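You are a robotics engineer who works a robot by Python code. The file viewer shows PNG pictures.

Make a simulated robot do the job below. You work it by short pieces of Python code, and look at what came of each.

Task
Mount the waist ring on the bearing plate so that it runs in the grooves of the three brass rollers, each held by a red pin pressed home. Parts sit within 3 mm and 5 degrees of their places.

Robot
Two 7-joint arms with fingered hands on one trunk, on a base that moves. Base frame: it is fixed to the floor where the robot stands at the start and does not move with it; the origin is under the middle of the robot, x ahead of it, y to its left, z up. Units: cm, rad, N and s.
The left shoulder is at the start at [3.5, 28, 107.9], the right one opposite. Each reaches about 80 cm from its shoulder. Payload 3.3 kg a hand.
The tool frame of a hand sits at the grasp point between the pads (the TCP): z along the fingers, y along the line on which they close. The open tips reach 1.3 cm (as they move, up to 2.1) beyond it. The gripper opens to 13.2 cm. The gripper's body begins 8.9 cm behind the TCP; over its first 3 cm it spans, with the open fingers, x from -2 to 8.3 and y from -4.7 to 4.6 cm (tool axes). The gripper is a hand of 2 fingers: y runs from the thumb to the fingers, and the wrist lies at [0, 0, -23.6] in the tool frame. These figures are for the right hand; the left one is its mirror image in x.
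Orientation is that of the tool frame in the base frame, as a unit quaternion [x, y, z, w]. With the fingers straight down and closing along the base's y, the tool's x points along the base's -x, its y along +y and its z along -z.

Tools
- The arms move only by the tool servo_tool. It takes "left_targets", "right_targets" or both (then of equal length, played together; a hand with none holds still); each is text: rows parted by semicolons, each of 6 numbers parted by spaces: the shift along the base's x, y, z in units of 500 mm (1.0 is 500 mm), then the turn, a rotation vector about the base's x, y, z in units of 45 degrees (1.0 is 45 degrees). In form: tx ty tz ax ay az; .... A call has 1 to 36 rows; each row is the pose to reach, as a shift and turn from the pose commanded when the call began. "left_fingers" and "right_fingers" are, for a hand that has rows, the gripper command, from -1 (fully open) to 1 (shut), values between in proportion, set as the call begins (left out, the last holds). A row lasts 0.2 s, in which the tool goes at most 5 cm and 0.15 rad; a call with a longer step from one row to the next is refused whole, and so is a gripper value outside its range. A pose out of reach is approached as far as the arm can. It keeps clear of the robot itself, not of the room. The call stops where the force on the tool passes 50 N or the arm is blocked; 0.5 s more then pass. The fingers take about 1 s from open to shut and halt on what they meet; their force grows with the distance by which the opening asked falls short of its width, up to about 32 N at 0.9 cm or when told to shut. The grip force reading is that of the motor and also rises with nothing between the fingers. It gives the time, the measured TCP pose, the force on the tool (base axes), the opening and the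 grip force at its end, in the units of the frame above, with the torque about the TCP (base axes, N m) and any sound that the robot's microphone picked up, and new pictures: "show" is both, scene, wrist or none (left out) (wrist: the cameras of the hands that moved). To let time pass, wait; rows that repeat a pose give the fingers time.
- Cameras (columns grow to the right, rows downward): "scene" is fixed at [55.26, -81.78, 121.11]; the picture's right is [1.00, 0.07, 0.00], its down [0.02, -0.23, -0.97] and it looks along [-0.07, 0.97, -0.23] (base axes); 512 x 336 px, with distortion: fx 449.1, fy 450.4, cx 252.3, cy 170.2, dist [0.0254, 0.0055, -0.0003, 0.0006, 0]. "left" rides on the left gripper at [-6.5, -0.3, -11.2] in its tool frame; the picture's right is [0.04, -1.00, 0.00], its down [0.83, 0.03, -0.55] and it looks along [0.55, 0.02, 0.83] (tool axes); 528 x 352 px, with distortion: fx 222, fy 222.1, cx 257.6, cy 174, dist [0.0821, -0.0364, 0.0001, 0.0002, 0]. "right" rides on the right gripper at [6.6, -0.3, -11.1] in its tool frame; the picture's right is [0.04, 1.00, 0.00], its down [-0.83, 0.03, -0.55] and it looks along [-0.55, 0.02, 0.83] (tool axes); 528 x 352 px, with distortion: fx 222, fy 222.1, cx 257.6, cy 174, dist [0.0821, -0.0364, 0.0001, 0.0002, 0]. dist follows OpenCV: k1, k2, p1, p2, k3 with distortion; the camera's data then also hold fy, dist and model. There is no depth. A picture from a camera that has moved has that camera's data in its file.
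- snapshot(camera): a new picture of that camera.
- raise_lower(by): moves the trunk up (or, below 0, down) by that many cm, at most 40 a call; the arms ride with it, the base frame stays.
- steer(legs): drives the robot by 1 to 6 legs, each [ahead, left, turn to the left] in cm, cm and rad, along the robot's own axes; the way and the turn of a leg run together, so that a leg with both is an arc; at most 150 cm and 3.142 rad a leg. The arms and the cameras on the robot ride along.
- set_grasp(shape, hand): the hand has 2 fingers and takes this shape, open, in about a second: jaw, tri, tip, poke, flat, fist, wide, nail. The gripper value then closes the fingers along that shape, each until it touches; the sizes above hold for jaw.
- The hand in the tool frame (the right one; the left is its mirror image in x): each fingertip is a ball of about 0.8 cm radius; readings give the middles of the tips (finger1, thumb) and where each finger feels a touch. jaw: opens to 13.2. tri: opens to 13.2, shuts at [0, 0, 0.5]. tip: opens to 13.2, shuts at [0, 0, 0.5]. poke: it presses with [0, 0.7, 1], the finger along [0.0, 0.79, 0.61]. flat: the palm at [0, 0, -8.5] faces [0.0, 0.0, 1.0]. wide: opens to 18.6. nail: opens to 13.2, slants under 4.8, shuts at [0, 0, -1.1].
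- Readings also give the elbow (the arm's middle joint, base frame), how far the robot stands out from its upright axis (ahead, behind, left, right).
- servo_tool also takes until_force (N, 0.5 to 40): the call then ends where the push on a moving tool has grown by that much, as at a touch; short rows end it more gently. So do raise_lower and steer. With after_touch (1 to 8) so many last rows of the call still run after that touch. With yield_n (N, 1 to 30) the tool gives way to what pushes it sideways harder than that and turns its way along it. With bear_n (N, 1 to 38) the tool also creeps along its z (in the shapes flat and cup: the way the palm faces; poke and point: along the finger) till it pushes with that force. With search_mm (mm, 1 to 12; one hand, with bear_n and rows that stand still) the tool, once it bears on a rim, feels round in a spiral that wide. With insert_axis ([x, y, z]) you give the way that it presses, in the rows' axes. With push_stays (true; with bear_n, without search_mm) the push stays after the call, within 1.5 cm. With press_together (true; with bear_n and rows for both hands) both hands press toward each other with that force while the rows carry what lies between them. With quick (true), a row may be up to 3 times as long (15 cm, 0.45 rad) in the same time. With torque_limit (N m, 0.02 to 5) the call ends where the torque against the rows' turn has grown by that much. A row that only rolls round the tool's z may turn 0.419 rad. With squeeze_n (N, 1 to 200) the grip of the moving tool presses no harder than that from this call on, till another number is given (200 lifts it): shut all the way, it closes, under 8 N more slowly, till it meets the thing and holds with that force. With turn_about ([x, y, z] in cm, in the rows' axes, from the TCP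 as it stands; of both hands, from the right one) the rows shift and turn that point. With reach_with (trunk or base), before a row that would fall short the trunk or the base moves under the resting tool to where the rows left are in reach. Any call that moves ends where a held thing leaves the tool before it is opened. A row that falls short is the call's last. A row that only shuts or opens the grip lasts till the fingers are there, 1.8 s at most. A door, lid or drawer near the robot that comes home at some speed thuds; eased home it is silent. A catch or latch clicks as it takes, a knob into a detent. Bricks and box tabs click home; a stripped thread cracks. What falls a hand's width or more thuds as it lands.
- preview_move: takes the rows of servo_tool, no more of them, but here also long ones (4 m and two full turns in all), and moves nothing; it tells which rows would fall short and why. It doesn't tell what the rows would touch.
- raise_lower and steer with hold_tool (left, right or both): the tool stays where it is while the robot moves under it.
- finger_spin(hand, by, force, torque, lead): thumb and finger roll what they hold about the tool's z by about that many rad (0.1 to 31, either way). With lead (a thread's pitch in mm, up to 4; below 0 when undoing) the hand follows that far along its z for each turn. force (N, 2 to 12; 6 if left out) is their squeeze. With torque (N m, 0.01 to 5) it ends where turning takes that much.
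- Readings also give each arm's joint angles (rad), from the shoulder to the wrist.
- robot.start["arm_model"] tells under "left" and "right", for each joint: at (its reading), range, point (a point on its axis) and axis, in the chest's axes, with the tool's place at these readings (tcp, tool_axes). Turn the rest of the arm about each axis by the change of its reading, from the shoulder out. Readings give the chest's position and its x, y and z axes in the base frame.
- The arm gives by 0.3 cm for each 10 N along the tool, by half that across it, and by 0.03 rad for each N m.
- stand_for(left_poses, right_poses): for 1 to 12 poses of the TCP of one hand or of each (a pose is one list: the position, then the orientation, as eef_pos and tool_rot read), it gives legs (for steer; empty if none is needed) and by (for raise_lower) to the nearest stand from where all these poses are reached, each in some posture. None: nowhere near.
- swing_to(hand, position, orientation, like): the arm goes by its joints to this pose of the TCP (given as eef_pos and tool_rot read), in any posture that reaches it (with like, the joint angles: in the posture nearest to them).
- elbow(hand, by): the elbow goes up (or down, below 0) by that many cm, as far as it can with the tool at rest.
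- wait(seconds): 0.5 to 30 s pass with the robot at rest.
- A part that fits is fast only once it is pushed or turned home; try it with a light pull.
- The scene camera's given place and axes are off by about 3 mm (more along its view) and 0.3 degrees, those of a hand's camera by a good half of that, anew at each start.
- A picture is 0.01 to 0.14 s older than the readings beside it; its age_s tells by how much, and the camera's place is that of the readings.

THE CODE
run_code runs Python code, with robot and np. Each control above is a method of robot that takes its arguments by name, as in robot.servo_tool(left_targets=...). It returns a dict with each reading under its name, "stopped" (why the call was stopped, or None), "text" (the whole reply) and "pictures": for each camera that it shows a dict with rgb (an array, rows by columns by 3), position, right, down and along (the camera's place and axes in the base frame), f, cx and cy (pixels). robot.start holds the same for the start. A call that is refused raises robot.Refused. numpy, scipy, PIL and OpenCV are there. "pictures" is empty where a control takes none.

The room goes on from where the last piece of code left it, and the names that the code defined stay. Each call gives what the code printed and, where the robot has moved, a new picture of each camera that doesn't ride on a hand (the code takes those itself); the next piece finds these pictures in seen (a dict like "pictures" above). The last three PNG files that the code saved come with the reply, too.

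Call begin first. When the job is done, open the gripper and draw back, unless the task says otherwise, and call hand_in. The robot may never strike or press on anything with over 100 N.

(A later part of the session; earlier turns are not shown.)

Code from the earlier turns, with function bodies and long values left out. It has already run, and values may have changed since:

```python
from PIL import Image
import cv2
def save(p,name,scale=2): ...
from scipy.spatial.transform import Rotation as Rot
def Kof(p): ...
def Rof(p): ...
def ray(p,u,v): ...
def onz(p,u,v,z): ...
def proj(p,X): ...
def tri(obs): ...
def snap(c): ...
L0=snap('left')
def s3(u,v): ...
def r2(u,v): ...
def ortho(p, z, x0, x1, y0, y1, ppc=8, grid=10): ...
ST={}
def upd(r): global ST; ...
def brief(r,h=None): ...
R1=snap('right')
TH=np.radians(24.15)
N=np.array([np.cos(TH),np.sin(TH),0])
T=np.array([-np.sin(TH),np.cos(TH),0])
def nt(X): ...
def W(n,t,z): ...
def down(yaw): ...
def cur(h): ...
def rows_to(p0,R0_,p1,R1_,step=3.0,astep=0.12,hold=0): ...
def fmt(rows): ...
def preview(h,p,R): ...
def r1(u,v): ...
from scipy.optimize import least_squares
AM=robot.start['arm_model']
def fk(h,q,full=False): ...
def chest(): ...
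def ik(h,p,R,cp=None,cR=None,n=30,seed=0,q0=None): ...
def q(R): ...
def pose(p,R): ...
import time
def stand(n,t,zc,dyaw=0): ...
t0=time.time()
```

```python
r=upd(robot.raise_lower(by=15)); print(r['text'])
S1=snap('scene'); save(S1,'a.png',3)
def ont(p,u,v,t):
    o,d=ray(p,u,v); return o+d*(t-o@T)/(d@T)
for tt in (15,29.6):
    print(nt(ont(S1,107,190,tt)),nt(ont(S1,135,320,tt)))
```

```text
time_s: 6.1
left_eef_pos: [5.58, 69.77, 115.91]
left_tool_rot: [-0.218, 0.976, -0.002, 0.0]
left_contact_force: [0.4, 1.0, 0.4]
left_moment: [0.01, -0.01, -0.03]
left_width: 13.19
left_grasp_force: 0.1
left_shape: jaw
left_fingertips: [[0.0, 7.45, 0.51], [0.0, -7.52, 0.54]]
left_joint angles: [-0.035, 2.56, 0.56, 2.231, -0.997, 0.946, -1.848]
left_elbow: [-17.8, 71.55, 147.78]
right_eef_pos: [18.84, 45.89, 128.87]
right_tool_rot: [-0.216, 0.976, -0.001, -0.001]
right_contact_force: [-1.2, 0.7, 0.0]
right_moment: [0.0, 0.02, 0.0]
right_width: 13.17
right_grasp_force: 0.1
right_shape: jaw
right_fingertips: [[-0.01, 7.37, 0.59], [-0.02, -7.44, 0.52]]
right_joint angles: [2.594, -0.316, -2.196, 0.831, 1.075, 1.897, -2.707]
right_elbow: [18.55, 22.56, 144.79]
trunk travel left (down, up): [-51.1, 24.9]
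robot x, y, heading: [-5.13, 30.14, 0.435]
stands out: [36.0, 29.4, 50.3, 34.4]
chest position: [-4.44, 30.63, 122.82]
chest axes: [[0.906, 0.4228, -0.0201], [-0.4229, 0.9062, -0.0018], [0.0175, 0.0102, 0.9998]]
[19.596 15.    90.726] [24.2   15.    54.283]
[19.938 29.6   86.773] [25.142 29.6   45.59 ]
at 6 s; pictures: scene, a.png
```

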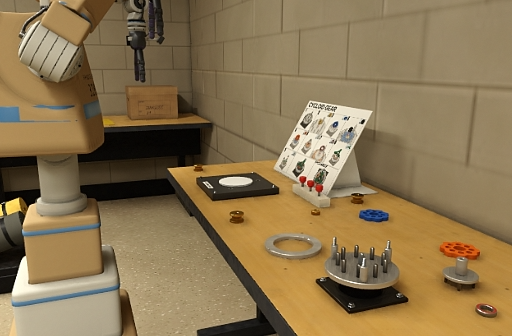

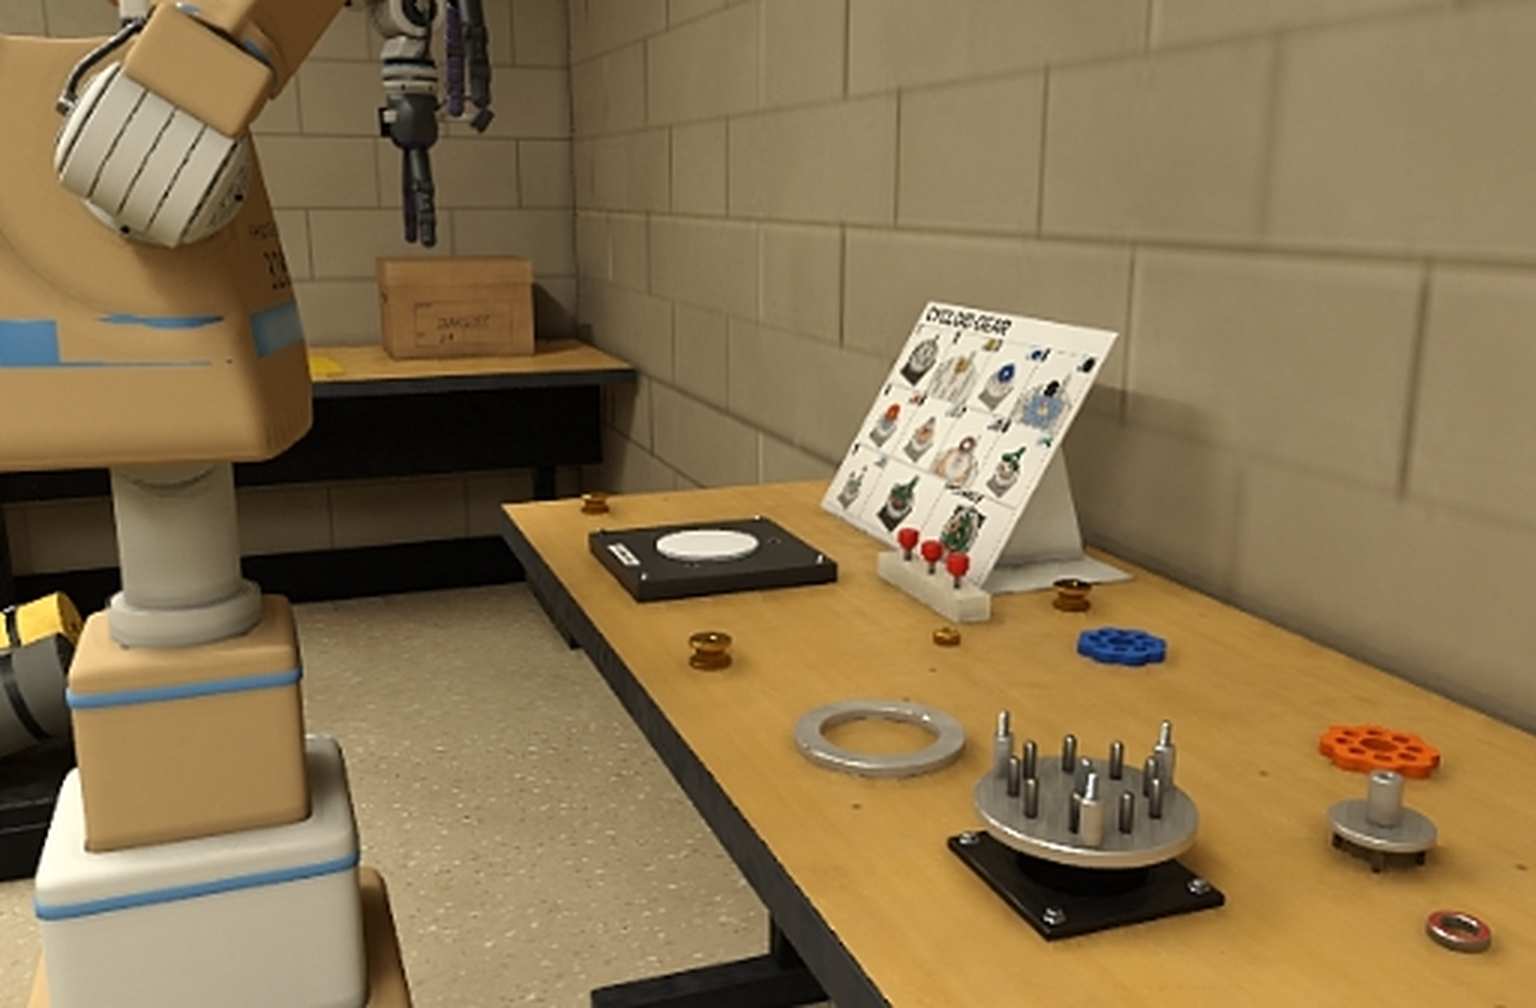

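```python
def showik(h,p,R,n=8,**k):
    o=ik(h,p,R,n=n,**k)
    for a,b,c in o: print(h,round(a,2),b.round(2).tolist(),nt(c).round(0).tolist())
    return o
oR=showik('right',W(42,2,102),down(TH))
oL=showik('left',W(42,58,102),down(TH+np.pi))
oL2=showik('left',W(42,58,102),down(TH))
```

```text
right 0.27 [2.3, 0.67, -2.16, 2.11, -1.2, 0.41, 1.37] [30.0, -14.0, 138.0]
right 0.05 [-0.75, 2.52, 0.85, 2.12, -1.08, 0.43, 1.39] [30.0, -13.0, 139.0]
left 0.27 [2.29, 0.65, -2.17, 2.07, -1.2, 0.42, 1.32] [29.0, 74.0, 138.0]
left 0.03 [-0.77, 2.53, 0.85, 2.08, -1.08, 0.44, 1.34] [29.0, 73.0, 139.0]
left 0.27 [2.3, 0.65, -2.17, 2.07, -1.19, 0.42, -1.82] [29.0, 74.0, 138.0]
left 0.03 [-0.77, 2.53, 0.85, 2.08, -1.08, 0.44, -1.81] [29.0, 73.0, 139.0]
at 6 s; pictures: none, as the robot has not moved
```

```python
def swing(h,p,R,like=None):
    kw=dict(hand=h,position=[float(x) for x in p],orientation=q(R))
    if like is not None: kw['like']=[float(x) for x in like]
    try:
        r=upd(robot.swing_to(**kw)); brief(r,h); print(r[h+'_joint angles'],nt(r[h+'_eef_pos'])); return r
    except robot.Refused as e: print('refused',e)
swing('right',W(42,2,110),down(TH),oR[0][1])
swing('left',W(42,58,110),down(TH+np.pi),oL[0][1])
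```

```text
right pos [37.53, 18.97, 110.11] rot [-0.211, 0.978, 0.0, 0.0] F [0.1, 0.0, 0.1] M [0.01, 0.01, -0.02] w 13.18 g 0.0
t 10.9 stopped None
[2.569, 0.613, -2.227, 2.042, -1.211, 0.67, 1.304] [ 42.006   1.955 110.11 ]
refused it found no way there; nothing moved
at 11 s; pictures: scene
```

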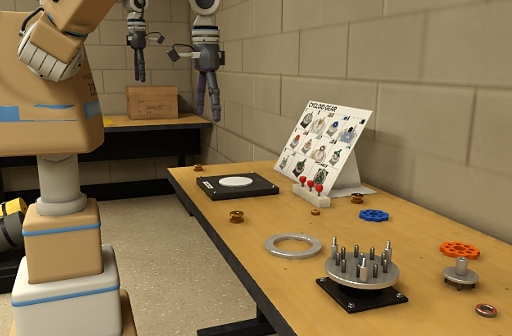

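```python
def fkw(h,qq):
    cp,cR=chest(); p,Rt,pts=fk(h,qq,True); return cp+cR@p,Rot.from_matrix(cR@Rt),[cp+cR@x for x in pts]
qa=np.array(ST['left_joint angles'])
for qq in [qa,[0,2.0,0.3,1.9,-1.2,0.6,-1.0],[0,1.57,0.2,1.8,-1.3,0.4,-0.5],[1.0,1.57,-0.8,1.8,-1.3,0.4,0],[2.0,1.57,-1.8,1.8,-1.3,0.4,0.5],[2.2,1.2,-2.0,1.9,-1.3,0.5,1.0],[2.57,0.61,-2.23,2.04,-1.21,0.67,1.3]]:
    p,R,pts=fkw('left',qq); print(np.array(qq),nt(p),'z axis',nt(R.as_matrix()[:,2]),'elbow',nt(pts[3]))
```

```text
[-0.038  2.557  0.557  2.234 -0.997  0.937 -1.848] [ 33.529  61.128 116.093] z axis [ 0.002  0.001 -1.   ] elbow [ 13.295  72.359 147.978]
[ 0.   2.   0.3  1.9 -1.2  0.6 -1. ] [ 42.722  73.313 112.304] z axis [ 0.312 -0.274 -0.91 ] elbow [ 12.267  83.675 135.887]
[ 0.    1.57  0.2   1.8  -1.3   0.4  -0.5 ] [ 42.263  74.699 100.833] z axis [ 0.317 -0.43  -0.845] elbow [ 12.083  86.684 123.552]
[ 1.    1.57 -0.8   1.8  -1.3   0.4   0.  ] [ 42.275  74.686 100.837] z axis [ 0.317 -0.43  -0.846] elbow [ 12.103  86.682 123.561]
[ 2.    1.57 -1.8   1.8  -1.3   0.4   0.5 ] [ 42.277  74.702 100.848] z axis [ 0.317 -0.429 -0.846] elbow [ 12.107  86.682 123.582]
[ 2.2  1.2 -2.   1.9 -1.3  0.5  1. ] [ 42.903  65.015 103.449] z axis [ 0.085 -0.386 -0.919] elbow [ 20.621  83.891 129.533]
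[ 2.57  0.61 -2.23  2.04 -1.21  0.67  1.3 ] [ 40.988  58.173 110.12 ] z axis [ 0.004  0.003 -1.   ] elbow [ 24.922  72.573 142.993]
at 11 s; pictures: none, as the robot has not moved
```

```python
for qq in [[0.3,1.75,0.0,1.8,-1.2,0.6,-0.8],[2.0,1.4,-1.7,1.8,-1.25,0.6,0.5],[2.57,0.61,-2.23,2.04,-1.21,0.67,1.3]]:
    p,R,pts=fkw('left',qq); print(nt(p))
    if swing('left',p,R,qq) is None: break
```

```text
[ 43.645  74.474 109.851]
left pos [9.46, 85.92, 109.67] rot [0.871, -0.366, 0.327, 0.011] F [-0.1, -0.3, -0.8] M [-0.03, -0.01, 0.05] w 13.19 g 0.0
t 12.9 stopped None
[0.325, 1.742, -0.012, 1.81, -1.206, 0.592, -0.794] [ 43.784  74.53  109.67 ]
[ 45.107  66.258 107.263]
left pos [14.22, 79.03, 107.08] rot [0.924, 0.161, 0.21, 0.278] F [0.4, 0.7, 0.1] M [-0.04, -0.02, -0.03] w 13.19 g 0.0
t 15.9 stopped None
[1.864, 1.405, -1.543, 1.805, -1.278, 0.585, 0.497] [ 45.309  66.295 107.08 ]
[ 41.016  58.279 110.228]
left pos [13.88, 70.08, 110.09] rot [0.974, 0.224, 0.0, -0.001] F [0.7, -0.2, -0.3] M [-0.04, -0.01, 0.01] w 13.19 g 0.0
t 17.8 stopped None
[2.564, 0.616, -2.208, 2.039, -1.232, 0.674, 1.3] [ 41.337  58.268 110.09 ]
at 18 s; pictures: scene
```

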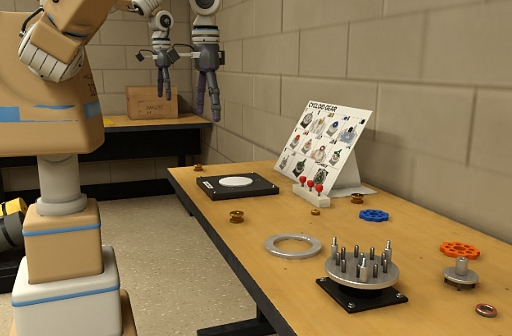

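```python
def base(): 
    x,y,h=ST['robot x, y, heading']; v=nt([x,y,0]); return v[0],v[1],h-TH
def drive(n,t,dh=0):
    x,y,h=ST['robot x, y, heading']; d=W(n,t,0)-np.array([x,y,0])
    a=d[0]*np.cos(h)+d[1]*np.sin(h); l=-d[0]*np.sin(h)+d[1]*np.cos(h)
    legs=[[float(a),float(l),0]]
    if abs(TH+dh-h)>0.04: legs.append([0,0,float(TH+dh-h)])
    r=upd(robot.steer(legs=legs)); print('base',np.array(base()),r['stopped']); return r
def move(h,p=None,R=None,f=None,step=3.0,astep=0.12,hold=0,quiet=False,**kw):
    p0,R0_=cur(h)
    if p is None: p=p0
    if R is None: R=R0_
    rows=rows_to(p0,R0_,p,R,step,astep,hold)
    assert len(rows)<=36,len(rows)
    k={h+'_targets':fmt(rows)}
    if f is not None: k[h+'_fingers']=f
    r=upd(robot.servo_tool(**k,**kw))
    p1,R1_=cur(h)
    if not quiet or r['stopped']: print(h,'nt',nt(p1),'err',nt(p1-np.array(p)),'rerr %.3f'%(R1_*R.inv()).magnitude(),'F',nt(r[h+'_contact_force']).round(1),'w',r[h+'_width'],'g',r[h+'_grasp_force'],'stop',r['stopped'])
    return r
drive(24,22)
YL=down(TH+np.pi); YR=down(TH)
move('left',W(60,41,104),YL)
print(ST['left_joint angles'])
L2=snap('left');R2=snap('right');save(L2,'a.png');save(R2,'b.png')
```

```text
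base [23.38  22.252  0.014] None
left nt [ 60.071  40.925 103.91 ] err [ 0.071 -0.075 -0.09 ] rerr 0.008 F [-0.7  0.8  0.7] w 13.19 g 0.1 stop None
[2.304, 0.33, -2.122, 1.908, -1.073, 0.541, 1.515]
at 21 s; pictures: scene, a.png, b.png
```

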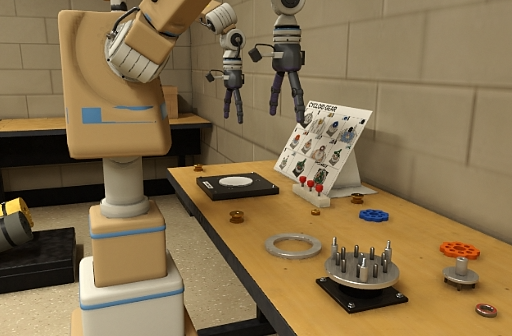

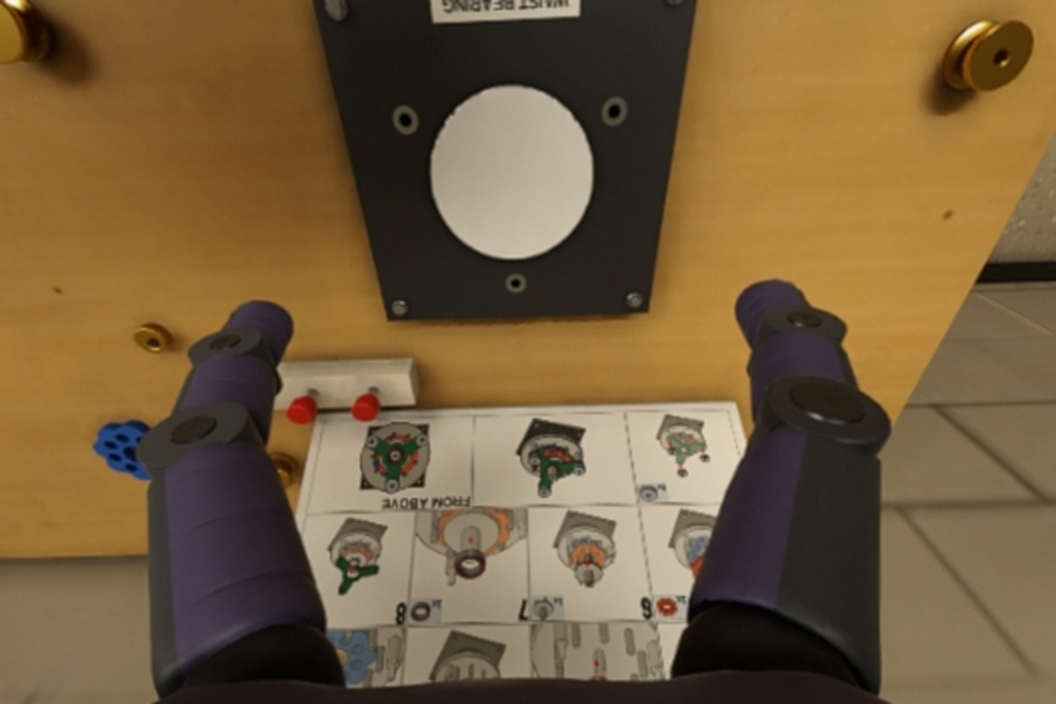

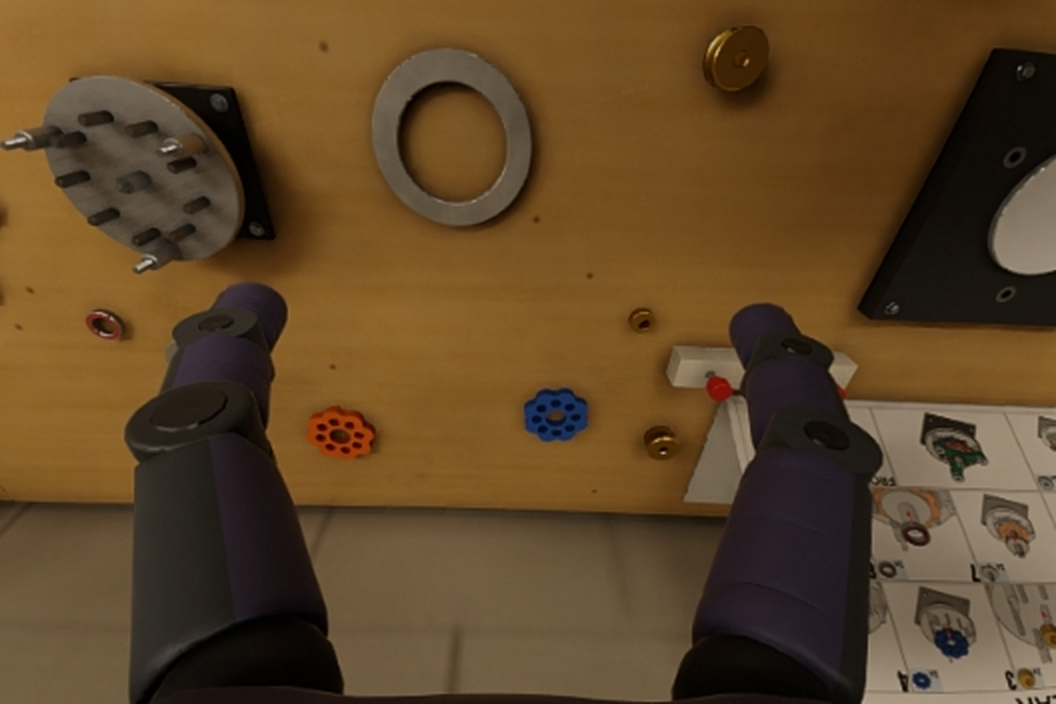

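```python
def view(h):
    r=robot.snapshot(camera=h); p=dict(r['pictures'][h]); p['tcp'],p['R']=cur(h); p['hand']=h; return p
def Y(deg): return down(TH+np.radians(deg))
VL=[]
for n_,t_,z_,yw in [(58,40.5,92,180),(58,40.5,96,220),(58,43,92,135),(60.5,43,92,90),(62,42,96,45),(63,40.5,92,0)]:
    move('left',W(n_,t_,z_),Y(yw)); print(ST['left_joint angles']); upd(robot.wait(seconds=0.5)); VL.append(view('left'))
def mosaic(ps,name,cols=2,scale=1.5):
    ims=[cv2.resize(np.asarray(p['rgb'] if isinstance(p,dict) else p).astype(np.uint8),None,fx=scale,fy=scale,interpolation=cv2.INTER_CUBIC) for p in ps]
    while len(ims)%cols: ims.append(np.zeros_like(ims[0]))
    Image.fromarray(np.vstack([np.hstack(ims[i:i+cols]) for i in range(0,len(ims),cols)])).save(name)
mosaic(VL,'a.png')
```

```text
left nt [57.817 40.467 92.14 ] err [-0.183 -0.033  0.14 ] rerr 0.007 F [ 1.1  0.2 -0.4] w 13.19 g 0.1 stop None
[2.025, 0.302, -2.199, 2.009, -0.967, 0.175, 1.611]
left nt [57.915 40.686 96.   ] err [-0.085  0.186  0.   ] rerr 0.000 F [-0.3 -0.4 -0.5] w 13.19 g 0.0 stop None
[2.086, 0.353, -2.087, 2.023, -1.075, 0.274, 2.3]
left nt [58.101 42.959 92.34 ] err [ 0.101 -0.041  0.34 ] rerr 0.005 F [0.1 0.1 1. ] w 13.19 g 0.1 stop None
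[2.042, 0.375, -2.232, 2.021, -0.963, 0.183, 0.756]
left nt [60.547 42.794 91.88 ] err [ 0.047 -0.206 -0.12 ] rerr 0.005 F [-0.4  0.5  0.2] w 13.19 g 0.0 stop None
[1.983, 0.372, -2.196, 1.894, -1.005, 0.204, -0.126]
left nt [62.003 42.251 95.85 ] err [ 0.003  0.251 -0.15 ] rerr 0.009 F [ 0.2  0.  -0.3] w 13.19 g 0.1 stop None
[2.094, 0.333, -2.19, 1.85, -1.021, 0.34, -0.922]
left nt [63.142 40.392 91.96 ] err [ 0.142 -0.108 -0.04 ] rerr 0.005 F [ 0.   0.1 -0.1] w 13.19 g 0.0 stop None
[1.99, 0.258, -2.224, 1.754, -0.967, 0.283, -1.702]
at 36 s; pictures: scene, a.png
```

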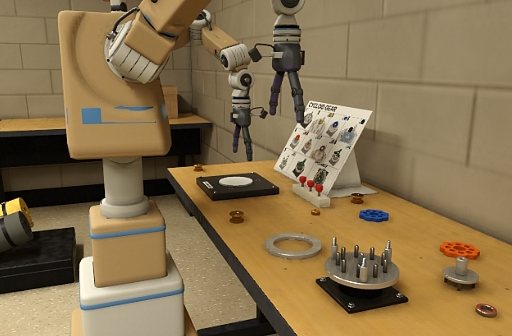

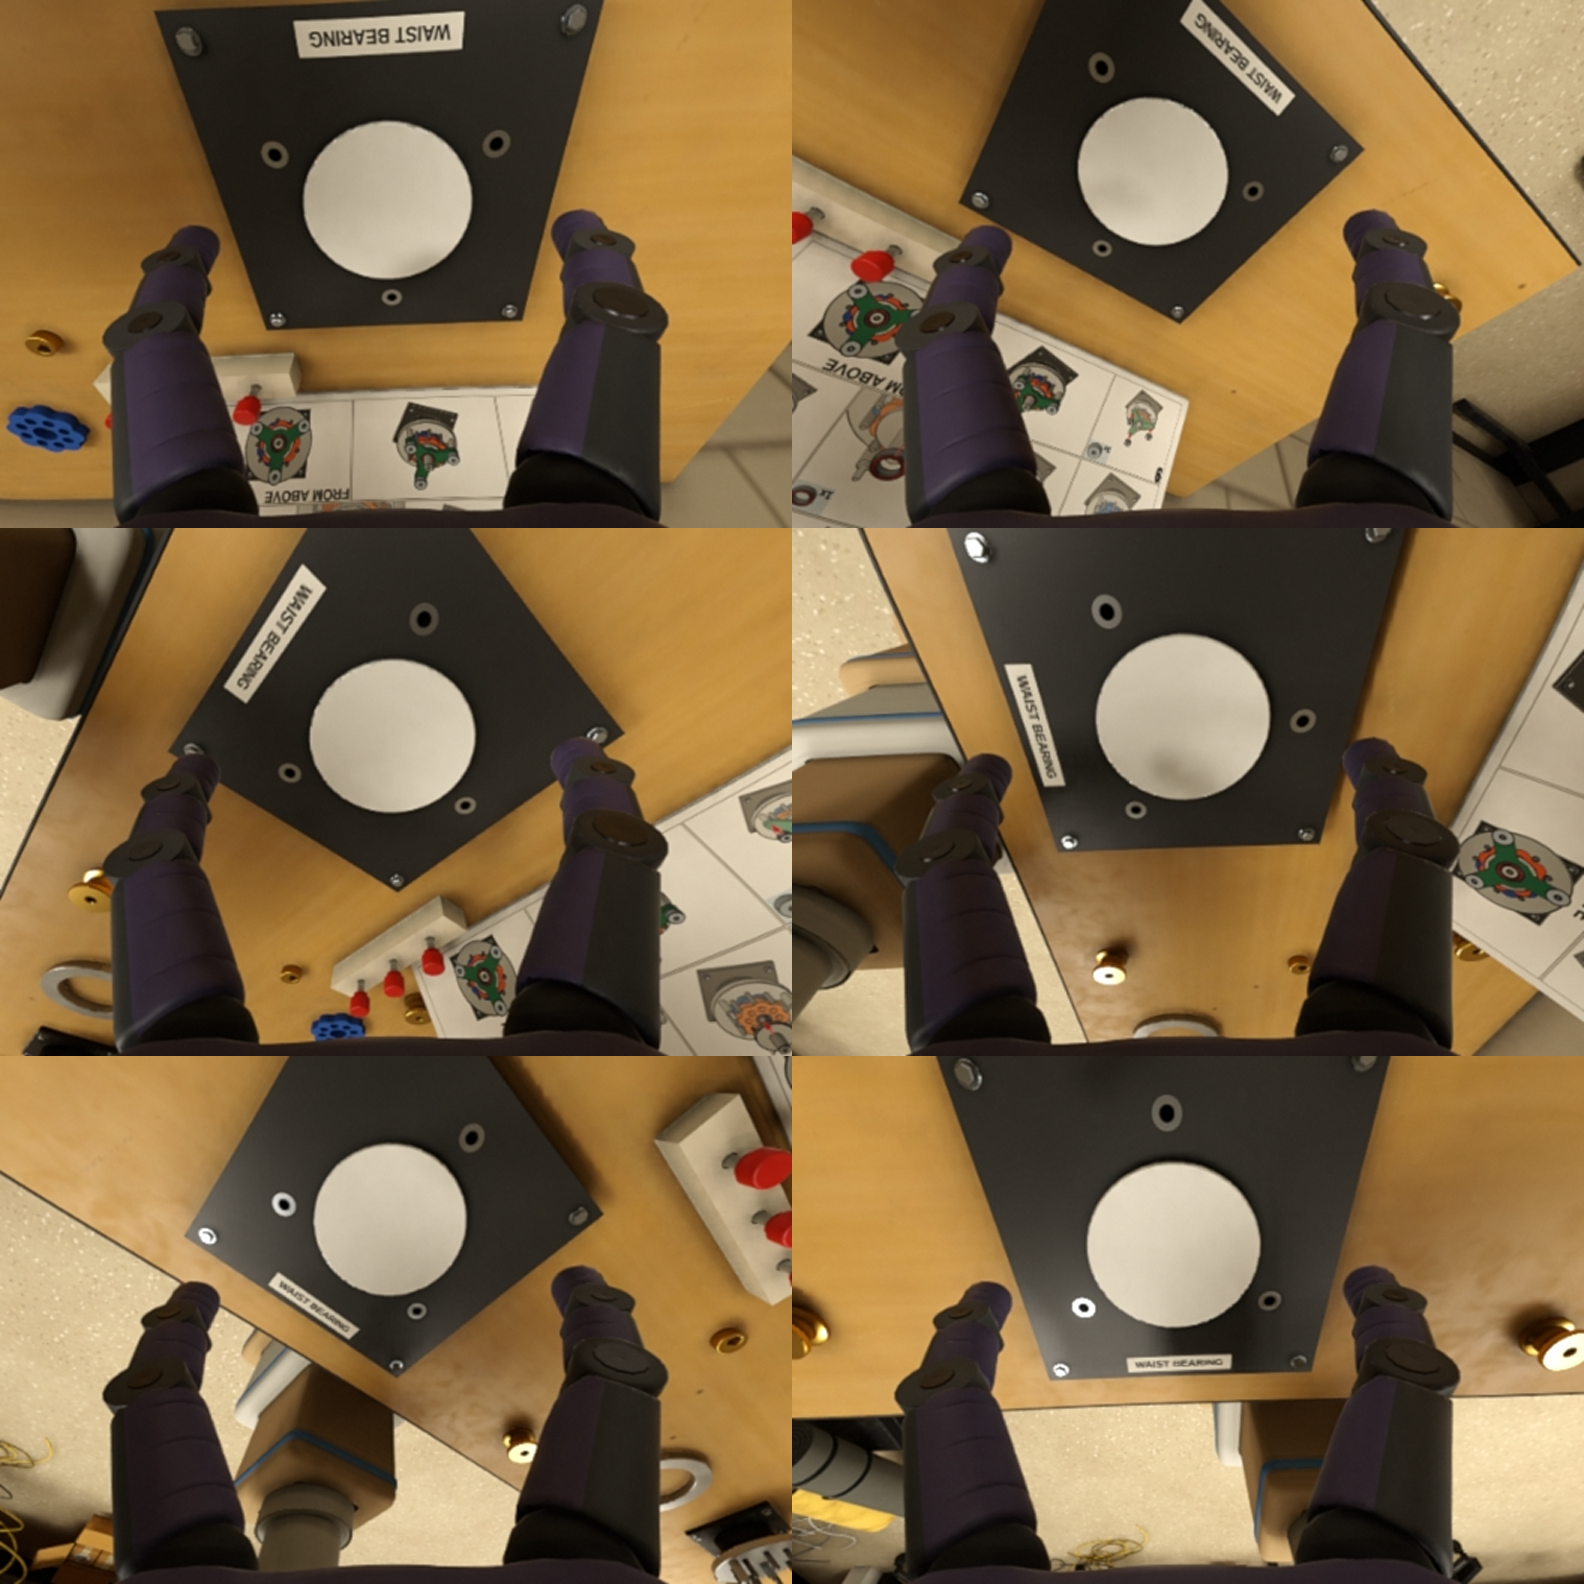

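```python
def gray(p): return cv2.cvtColor(np.asarray(p['rgb']).astype(np.uint8),cv2.COLOR_RGB2GRAY).astype(np.float32)
def patch(p,C,half=1.5,ppc=40,img=None):
    # top-down patch in n,t axes around world point C ; rows: -n, cols: -t
    s=np.arange(-half,half+1e-6,1/ppc); A,B=np.meshgrid(-s,-s,indexing='ij')
    P=np.array(C)+A.reshape(-1,1)*N+B.reshape(-1,1)*T
    uv=proj(p,P).astype(np.float32)
    im=np.asarray(p['rgb']).astype(np.uint8) if img is None else img
    return cv2.remap(im,uv[:,0].reshape(A.shape),uv[:,1].reshape(A.shape),cv2.INTER_CUBIC),A,B
def holecentre(p,C,rmax=0.5):
    C=np.array(C,float); g=gray(p)
    for it in range(6):
        im,A,B=patch(p,C,1.0,30,g); r=np.hypot(A,B)
        lo=np.percentile(im[r<(0.7 if it<2 else 0.3)],3); hi=np.median(im[(r>0.48)&(r<0.62)])
        w=np.clip((lo+0.6*(hi-lo)-im)/(hi-lo+1e-6),0,None)*(r<(0.7 if it<1 else rmax))
        C=C+N*(w*A).sum()/w.sum()+T*(w*B).sum()/w.sum()
    return proj(p,C)[0],C
m=lambda i,u,v:(VL[i],(u-792*(i%2)+.5)/1.5-.5,(v-528*(i//2)+.5)/1.5-.5)
clicks={'H1':[(275,155),(1101,68),(290,773),(1135,810),(416,1311),(1269,1301)],
'H2':[(496,144),(1253,191),(424,619),(1106,611),(284,1204),(1083,1308)],
'H3':[(391,297),(1102,248),(465,805),(1303,720),(471,1138),(1167,1113)]}
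obs={}
for k,cl in clicks.items():
    o=[m(i,*c) for i,c in enumerate(cl)]; X,e=tri(o); print(k,nt(X),e)
    obs[k]=[]
    for p,u,v in o:
        uv,_=holecentre(p,onz(p,u,v,X[2])); obs[k].append((p,*uv))
    X,e=tri(obs[k]); print(k,nt(X),e)
def corr(p,c):
    Rt=p['R'].as_matrix(); pp=dict(p)
    pp['position']=np.array(p['position'])+Rt@c[:3]
    Rc=Rt@Rot.from_rotvec(c[3:6]).as_matrix()@Rt.T@Rof(p)
    pp['right'],pp['down'],pp['along']=Rc.T; return pp
def bundle(obs):
    keys=list(obs); X0=np.concatenate([tri(obs[k])[0] for k in keys])
    def f(x):
        res=[]
        for i,k in enumerate(keys):
            for p,u,v in obs[k]: res+=list((proj(corr(p,x[:6]),x[6+3*i:9+3*i])[0]-[u,v])/0.4)
        return np.r_[res,x[:3]/0.2,x[3:6]/0.004]
    o=least_squares(f,np.r_[np.zeros(6),X0]); cov=np.linalg.inv(o.jac.T@o.jac)
    print('cal',o.x[:6],'sd',np.sqrt(np.diag(cov))[:9],'rms px',0.4*np.sqrt(np.mean(o.fun[:-6]**2)))
    print((o.fun[:-6]*0.4).round(1))
    return o.x[:6],{k:o.x[6+3*i:9+3*i] for i,k in enumerate(keys)}
calL,HP=bundle(obs)
for k in HP: print(k,nt(HP[k]))
Cc=np.mean(list(HP.values()),0); print('centre',nt(Cc),[np.linalg.norm(v-Cc) for v in HP.values()])
```

```text
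H1 [56.948 34.008 82.499] [0.142, 0.166, 0.06, 0.106, 0.162, 0.318]
H1 [56.945 33.968 82.407] [0.161, 0.131, 0.071, 0.072, 0.133, 0.319]
H2 [56.955 47.418 82.425] [0.206, 0.099, 0.072, 0.105, 0.125, 0.351]
H2 [56.952 47.404 82.396] [0.193, 0.102, 0.077, 0.101, 0.162, 0.355]
H3 [68.615 40.682 82.342] [0.223, 0.122, 0.061, 0.08, 0.179, 0.305]
H3 [68.601 40.683 82.363] [0.191, 0.131, 0.068, 0.123, 0.161, 0.335]
cal [-0.216 -0.168  0.016 -0.    -0.    -0.004] sd [0.113 0.071 0.199 0.003 0.003 0.004 0.036 0.074 0.286] rms px 0.6464264376641875
[ 0.   0.1 -0.5  0.9 -0.7 -0.7 -0.3 -0.7  0.  -0.3  0.9  0.4 -0.1  0.6 -0.7  1.  -0.9 -0.2 -0.6 -1.1  0.  -0.5  1.5  0.4  0.3  0.2 -0.3  0.7 -0.4
 -0.2  0.2 -0.9  0.4 -0.8  1.1  1. ]
H1 [56.949 33.771 81.763]
H2 [56.906 47.56  81.824]
H3 [68.89  40.742 81.786]
centre [60.915 40.691 81.791] [np.float64(7.975925859313345), np.float64(7.952794232457974), np.float64(7.975326355882895)]
at 36 s; pictures: none, as the robot has not moved
```

```python
for n_,t_,z_,yw in [(60,33,92,0),(60,48,92,0),(55,41,92,0),(60,41,100,90),(56,48,92,180),(56,33,92,180),(63,41,92,180),(50,41,92,180),(58,41,106,180)]:
    move('left',W(n_,t_,z_),Y(yw),quiet=True); upd(robot.wait(seconds=0.5)); VL.append(view('left'))
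print(ST['left_joint angles'])
mosaic(VL[6:],'a.png',3,1)
```

```text
[2.279, 0.384, -1.953, 1.974, -1.225, 0.541, 1.545]
at 57 s; pictures: scene, a.png
```

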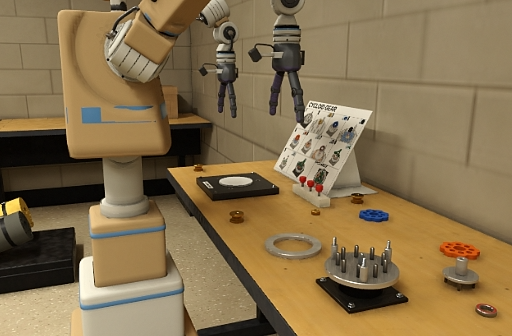

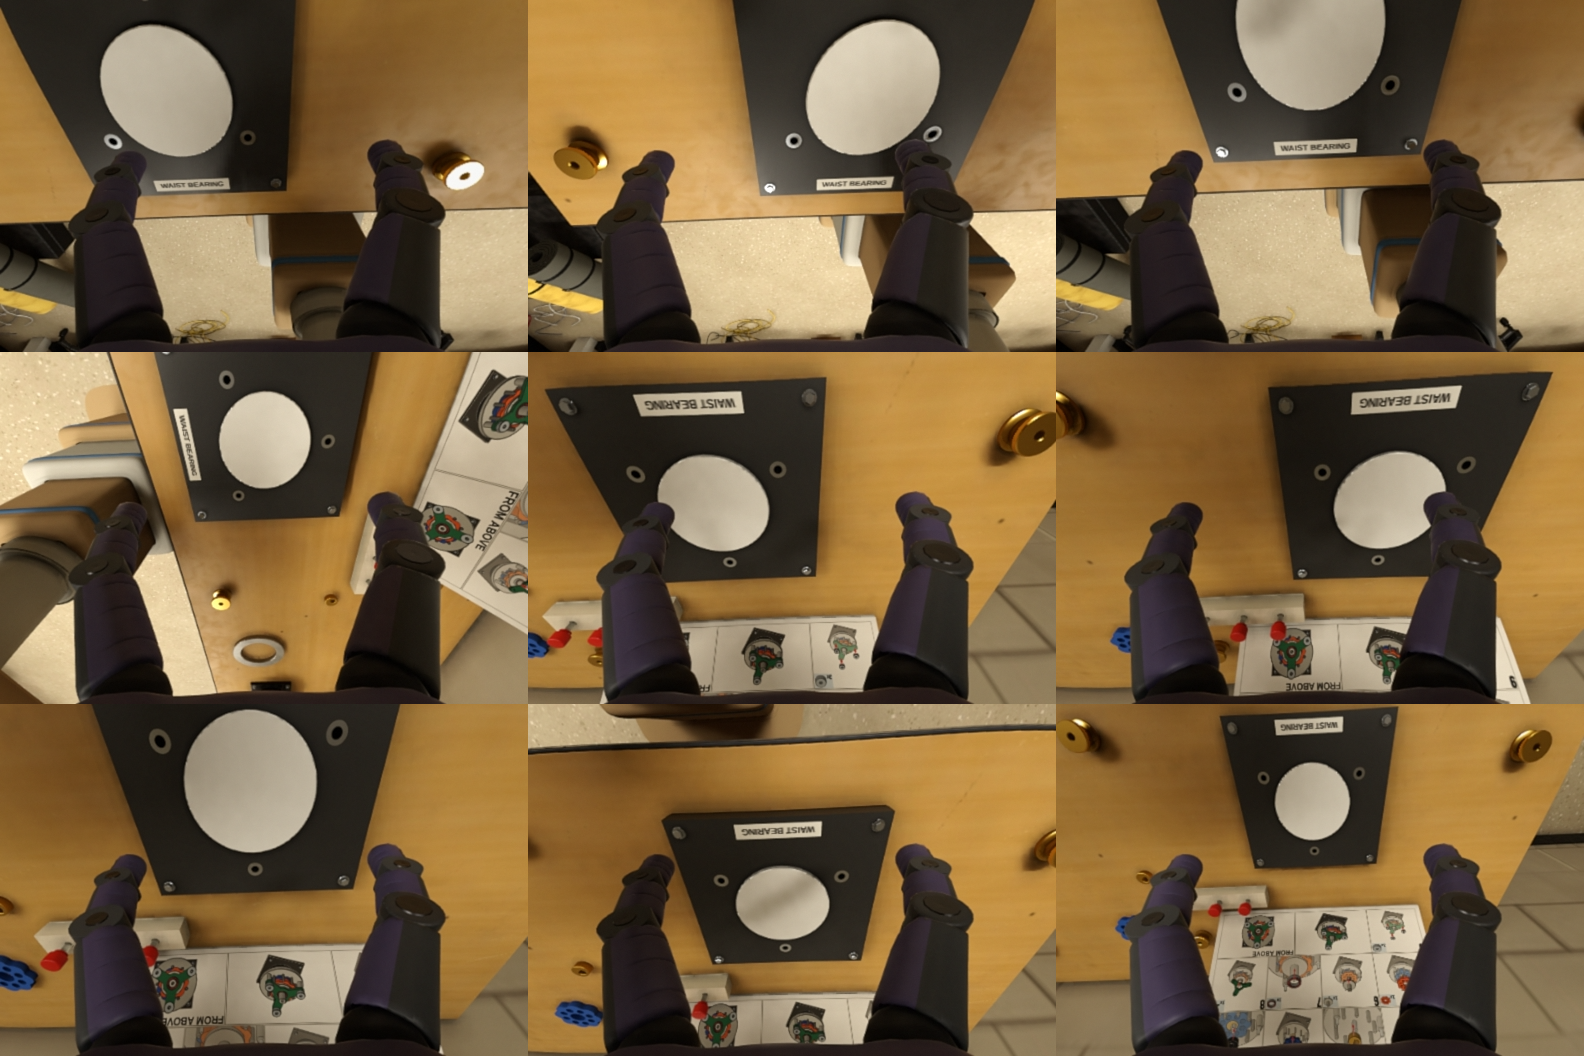

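```python
for p in VL[6:]:
    pc=corr(p,calL)
    for k in HP:
        u,v=proj(pc,HP[k])[0]
        if 10<u<518 and 10<v<340:
            uv,C=holecentre(pc,HP[k]); d=np.linalg.norm(C-HP[k])
            if d<0.6: obs[k].append((p,*uv))
            else: print('skip',k,d)
def bundle2(obs,sp=0.04,sr=0.002):
    keys=list(obs); X0=np.concatenate([tri(obs[k])[0] for k in keys])
    ids=[]; 
    for k in keys:
        for p,u,v in obs[k]:
            if id(p) not in ids: ids.append(id(p))
    nk=6+3*len(keys)
    def f(x):
        res=[];cache={}
        e=x[nk:].reshape(-1,6)
        for i,k in enumerate(keys):
            for p,u,v in obs[k]:
                j=ids.index(id(p))
                if j not in cache: cache[j]=corr(p,x[:6]+e[j])
                res+=list((proj(cache[j],x[6+3*i:9+3*i])[0]-[u,v])/0.2)
        return np.r_[res,x[:3]/0.2,x[3:6]/0.004,(e/[sp,sp,sp,sr,sr,sr]).ravel()]
    o=least_squares(f,np.r_[np.zeros(6),X0,np.zeros(6*len(ids))],max_nfev=6); cov=np.linalg.inv(o.jac.T@o.jac)
    nr=2*sum(len(v) for v in obs.values())
    print('cal',o.x[:3],o.x[3:6]*1000,'sd',np.sqrt(np.diag(cov))[:9],'rms px',0.2*np.sqrt(np.mean(o.fun[:nr]**2)))
    print((o.x[nk:].reshape(-1,6)*[1,1,1,1000,1000,1000]).round(2))
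    return o.x[:6],{k:o.x[6+3*i:9+3*i] for i,k in enumerate(keys)}
calL,HP=bundle2(obs)
for k in HP: print(k,nt(HP[k]))
Cc=np.mean(list(HP.values()),0); print('centre',nt(Cc),[np.linalg.norm(v-Cc) for v in HP.values()])
# consistency of camera pose with tcp pose
for p in VL[:8]:
    print(p['R'].inv().apply(p['position']-p['tcp']), p['R'].inv().apply(p['along']),p['age_s'])
```

```text
cal [-0.097 -0.088  0.001] [ 4.15  -1.173 -1.228] sd [0.048 0.039 0.2   0.001 0.002 0.003 0.026 0.026 0.211] rms px 0.07822281904792916
[[ 0.02  0.   -0.   -0.18  0.61 -0.7 ]
 [ 0.04  0.04  0.01 -2.06  1.63  0.27]
 [-0.01  0.04  0.01 -1.74 -0.54  0.32]
 [-0.05  0.02 -0.03 -0.97 -1.47 -0.11]
 [-0.01  0.   -0.   -0.08 -0.95  0.54]
 [ 0.06 -0.05  0.03  2.44  1.98 -1.38]
 [-0.    0.02 -0.02 -1.87  0.53  0.64]
 [ 0.01 -0.01 -0.01  0.67  0.66 -0.43]
 [-0.05 -0.02  0.04  1.48 -3.09  0.33]
 [ 0.01 -0.   -0.04  0.41  1.71  0.61]
 [ 0.02 -0.02 -0.    0.93  0.05 -0.85]
 [-0.04  0.01 -0.03  0.58 -1.05  0.23]
 [-0.01 -0.04  0.03  2.19 -0.23  0.85]
 [ 0.02  0.01  0.03 -0.63 -0.51 -0.39]
 [ 0.    0.   -0.01 -0.13  0.38 -0.25]]
H1 [56.973 33.872 82.072]
H2 [56.943 47.496 82.056]
H3 [68.765 40.703 82.054]
centre [60.894 40.69  82.061] [np.float64(7.865323882504842), np.float64(7.868860420915994), np.float64(7.8710633049572)]
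[ -6.581  -0.392 -11.04 ] [0.553 0.023 0.833] 0.021
[ -6.651  -0.306 -11.26 ] [0.553 0.022 0.833] 0.024
[ -6.558  -0.345 -10.971] [0.555 0.022 0.832] 0.029
[ -6.618  -0.351 -11.097] [0.553 0.024 0.833] 0.033
[ -6.358  -0.264 -11.218] [0.552 0.023 0.834] 0.036
[ -6.534  -0.062 -11.18 ] [0.552 0.023 0.834] 0.023
[ -6.515  -0.334 -11.067] [0.552 0.022 0.833] 0.042
[ -6.585  -0.221 -11.14 ] [0.553 0.023 0.833] 0.029
at 57 s; pictures: none, as the robot has not moved
```

```python
CAMP={'left':np.mean([p['R'].inv().apply(p['position']-p['tcp']) for p in VL],0)}
CAMR={'left':Rot.from_matrix([p['R'].inv().as_matrix()@Rof(p) for p in VL]).mean()}
print(CAMP,CAMR['left'].as_matrix())
CAMP['left']=np.array([-6.55,-0.29,-11.15]); CAMP['right']=np.array([6.55,-0.29,-11.15])
Mx=np.diag([-1,1,1.]); CAMR['right']=Rot.from_matrix(Mx@CAMR['left'].as_matrix()@np.diag([-1,1,1.]))
print(CAMR['right'].as_matrix())
r=robot.snapshot(camera='left'); print([k for k in r])
CAL={'left':calL,'right':np.zeros(6)}
def view(h,settle=0.5):
    if settle: upd(robot.wait(seconds=settle))
    r=robot.snapshot(camera=h); p=dict(r['pictures'][h]); p['hand']=h
    p['R']=Rot.from_matrix(Rof(p))*CAMR[h].inv(); p['tcp']=np.array(p['position'])-p['R'].apply(CAMP[h])
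    pc=corr(p,CAL[h]); pc['raw']=p; return pc
VC=[]
for n_,t_,z_,yw in [(60.8,69.4,90,180),(54,69.4,87,180),(46,69.4,86,180)]:
    move('left',W(n_,t_,z_),Y(yw)); VC.append(view('left'))
def crop(p,X,half=40,scale=6):
    u,v=proj(p,X)[0]; u0=int(round(u))-half; v0=int(round(v))-half
    im=np.pad(np.asarray(p['rgb']).astype(np.uint8),((300,300),(300,300),(0,0)))
    c=im[v0+300:v0+300+2*half,u0+300:u0+300+2*half]
    return cv2.resize(c,None,fx=scale,fy=scale,interpolation=cv2.INTER_CUBIC),(u0,v0,scale)
mosaic(VC,'a.png',3,1)
cs=[crop(p,W(54.3,69.4,81.3),44,6) for p in VC]; print([c[1] for c in cs])
Image.fromarray(np.hstack([c[0] for c in cs])).save('b.png')
```

```text
{'left': array([ -6.57 ,  -0.272, -11.107])} [[ 0.041  0.832  0.553]
 [-0.999  0.034  0.022]
 [-0.    -0.554  0.833]]
[[ 0.041 -0.832 -0.553]
 [ 0.999  0.034  0.022]
 [ 0.    -0.554  0.833]]
['stopped', 'text', 'taken', 'pictures']
left nt [60.899 69.486 90.06 ] err [0.099 0.086 0.06 ] rerr 0.003 F [-1.   0.1 -0.7] w 13.19 g 0.0 stop None
left nt [53.817 69.505 86.98 ] err [-0.183  0.105 -0.02 ] rerr 0.004 F [-0.3 -0.7  0.3] w 13.19 g 0.1 stop None
left nt [45.861 69.018 86.08 ] err [-0.139 -0.382  0.08 ] rerr 0.009 F [-0.   0.2 -0.2] w 13.19 g 0.0 stop None
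[(208, -18, 6), (213, 89, 6), (218, 170, 6)]
at 64 s; pictures: scene, a.png, b.png
```

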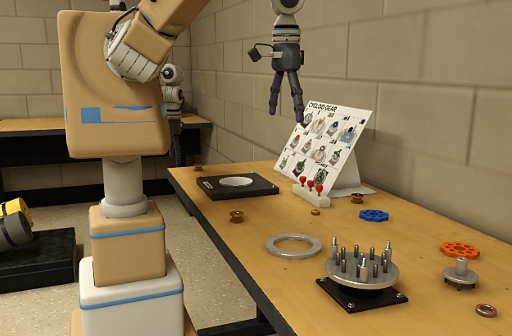

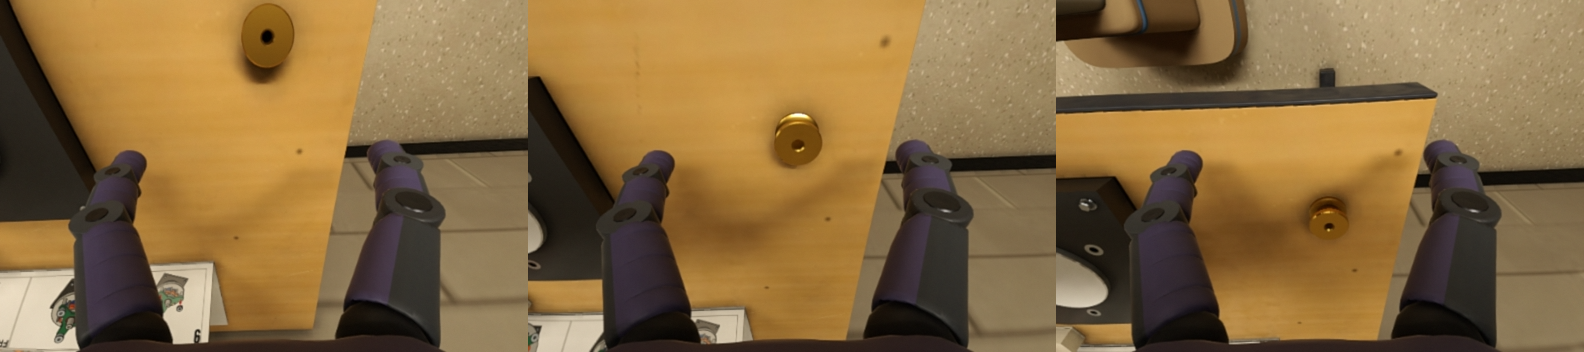

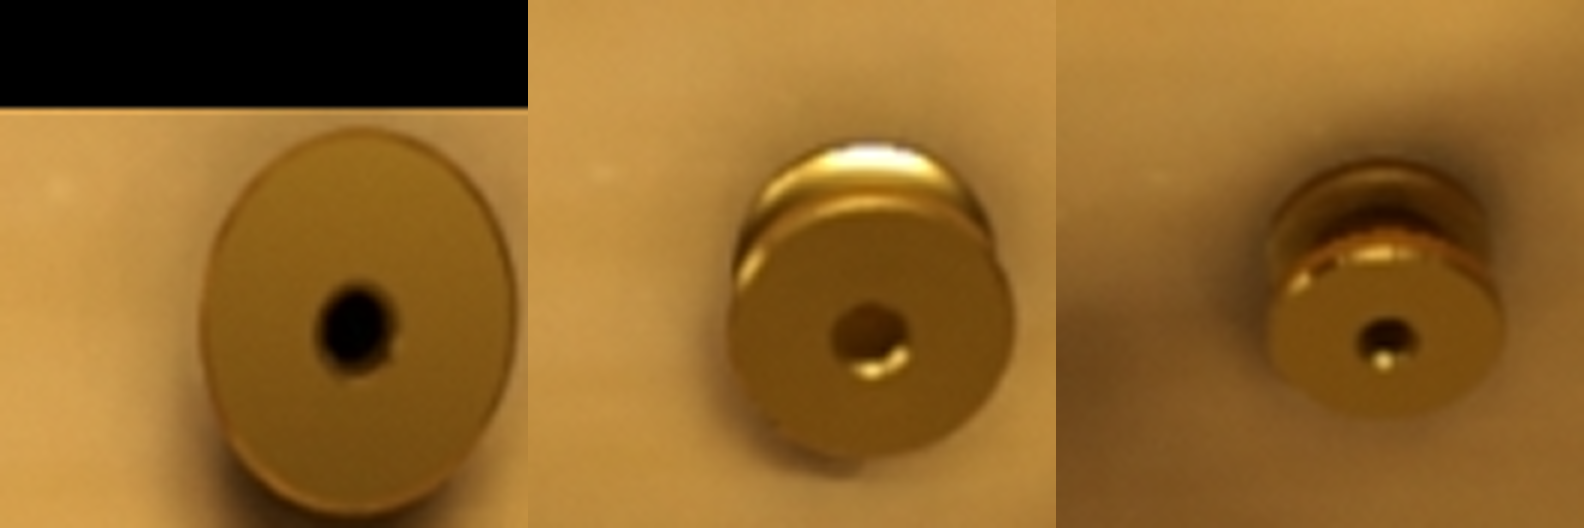

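```python
def cpx(cs,i,u,v,w=528): 
    u0,v0,s=cs[i][1]; return (u-w*i+.5)/s-.5+u0,(v+.5)/s-.5+v0
o=[(VC[0],*cpx(cs,0,357,330)),(VC[1],*cpx(cs,1,871,341)),(VC[2],*cpx(cs,2,1388,343))]
X,e=tri(o); print(nt(X),e); RC=X
for i,pts in enumerate([[(200,325),(517,320),(360,127),(355,517)],[(728,325),(1015,325),(870,457)],[(1266,330),(1506,330),(1386,418)]]):
    print([np.linalg.norm(onz(VC[i],*cpx(cs,i,*q_),X[2]-0.1)[:2]-X[:2]).round(2) for q_ in pts])
print('bore',[np.linalg.norm(onz(VC[0],*cpx(cs,0,*q_),X[2])[:2]-X[:2]).round(2) for q_ in [(314,330),(399,330),(324,330),(390,330)]])
# near silhouette heights at radius 1.9
def onn(p,u,v,n):
    o,d=ray(p,u,v); return o+d*(n-o@N)/(d@N)
for i,pts in [(1,[(868,143),(868,195)]),(2,[(1384,157),(1384,175),(1386,228),(1386,250)])]:
    print([nt(onn(VC[i],*cpx(cs,i,*q_),X@N-1.9)).round(2) for q_ in pts])
# table height from spots
print(nt(tri([(VC[0],299,151),(VC[1],884.5-528,41.5)])[0]),nt(tri([(VC[0],236,238),(VC[1],828.5-528,218.5),(VC[2],1354.5-1056,270)])[0]))
S2=snap('scene'); c=crop(S2,W(51,11.2,81.3),16,24)[0]; c2=crop(S2,W(57.8,-10.6,81),40,10)[0]; c3=crop(S2,W(78,22,84),32,12)[0]
Image.fromarray(np.hstack([c,c3])).save('a.png');Image.fromarray(c2).save('b.png')
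```

```text
[54.934 70.401 82.39 ] [0.017, 0.036, 0.019]
[np.float64(1.83), np.float64(1.9), np.float64(1.83), np.float64(1.96)]
[np.float64(1.9), np.float64(1.84), np.float64(1.83)]
[np.float64(1.9), np.float64(1.87), np.float64(1.84)]
bore [np.float64(0.49), np.float64(0.51), np.float64(0.37), np.float64(0.4)]
[array([53.03, 70.43, 80.32]), array([53.03, 70.35, 82.25])]
[array([53.03, 70.51, 80.15]), array([53.03, 70.48, 80.6 ]), array([53.03, 70.43, 81.84]), array([53.03, 70.4 , 82.32])]
[ 46.536  65.64  113.765] [55.966 70.688 91.51 ]
at 64 s; pictures: a.png, b.png
```

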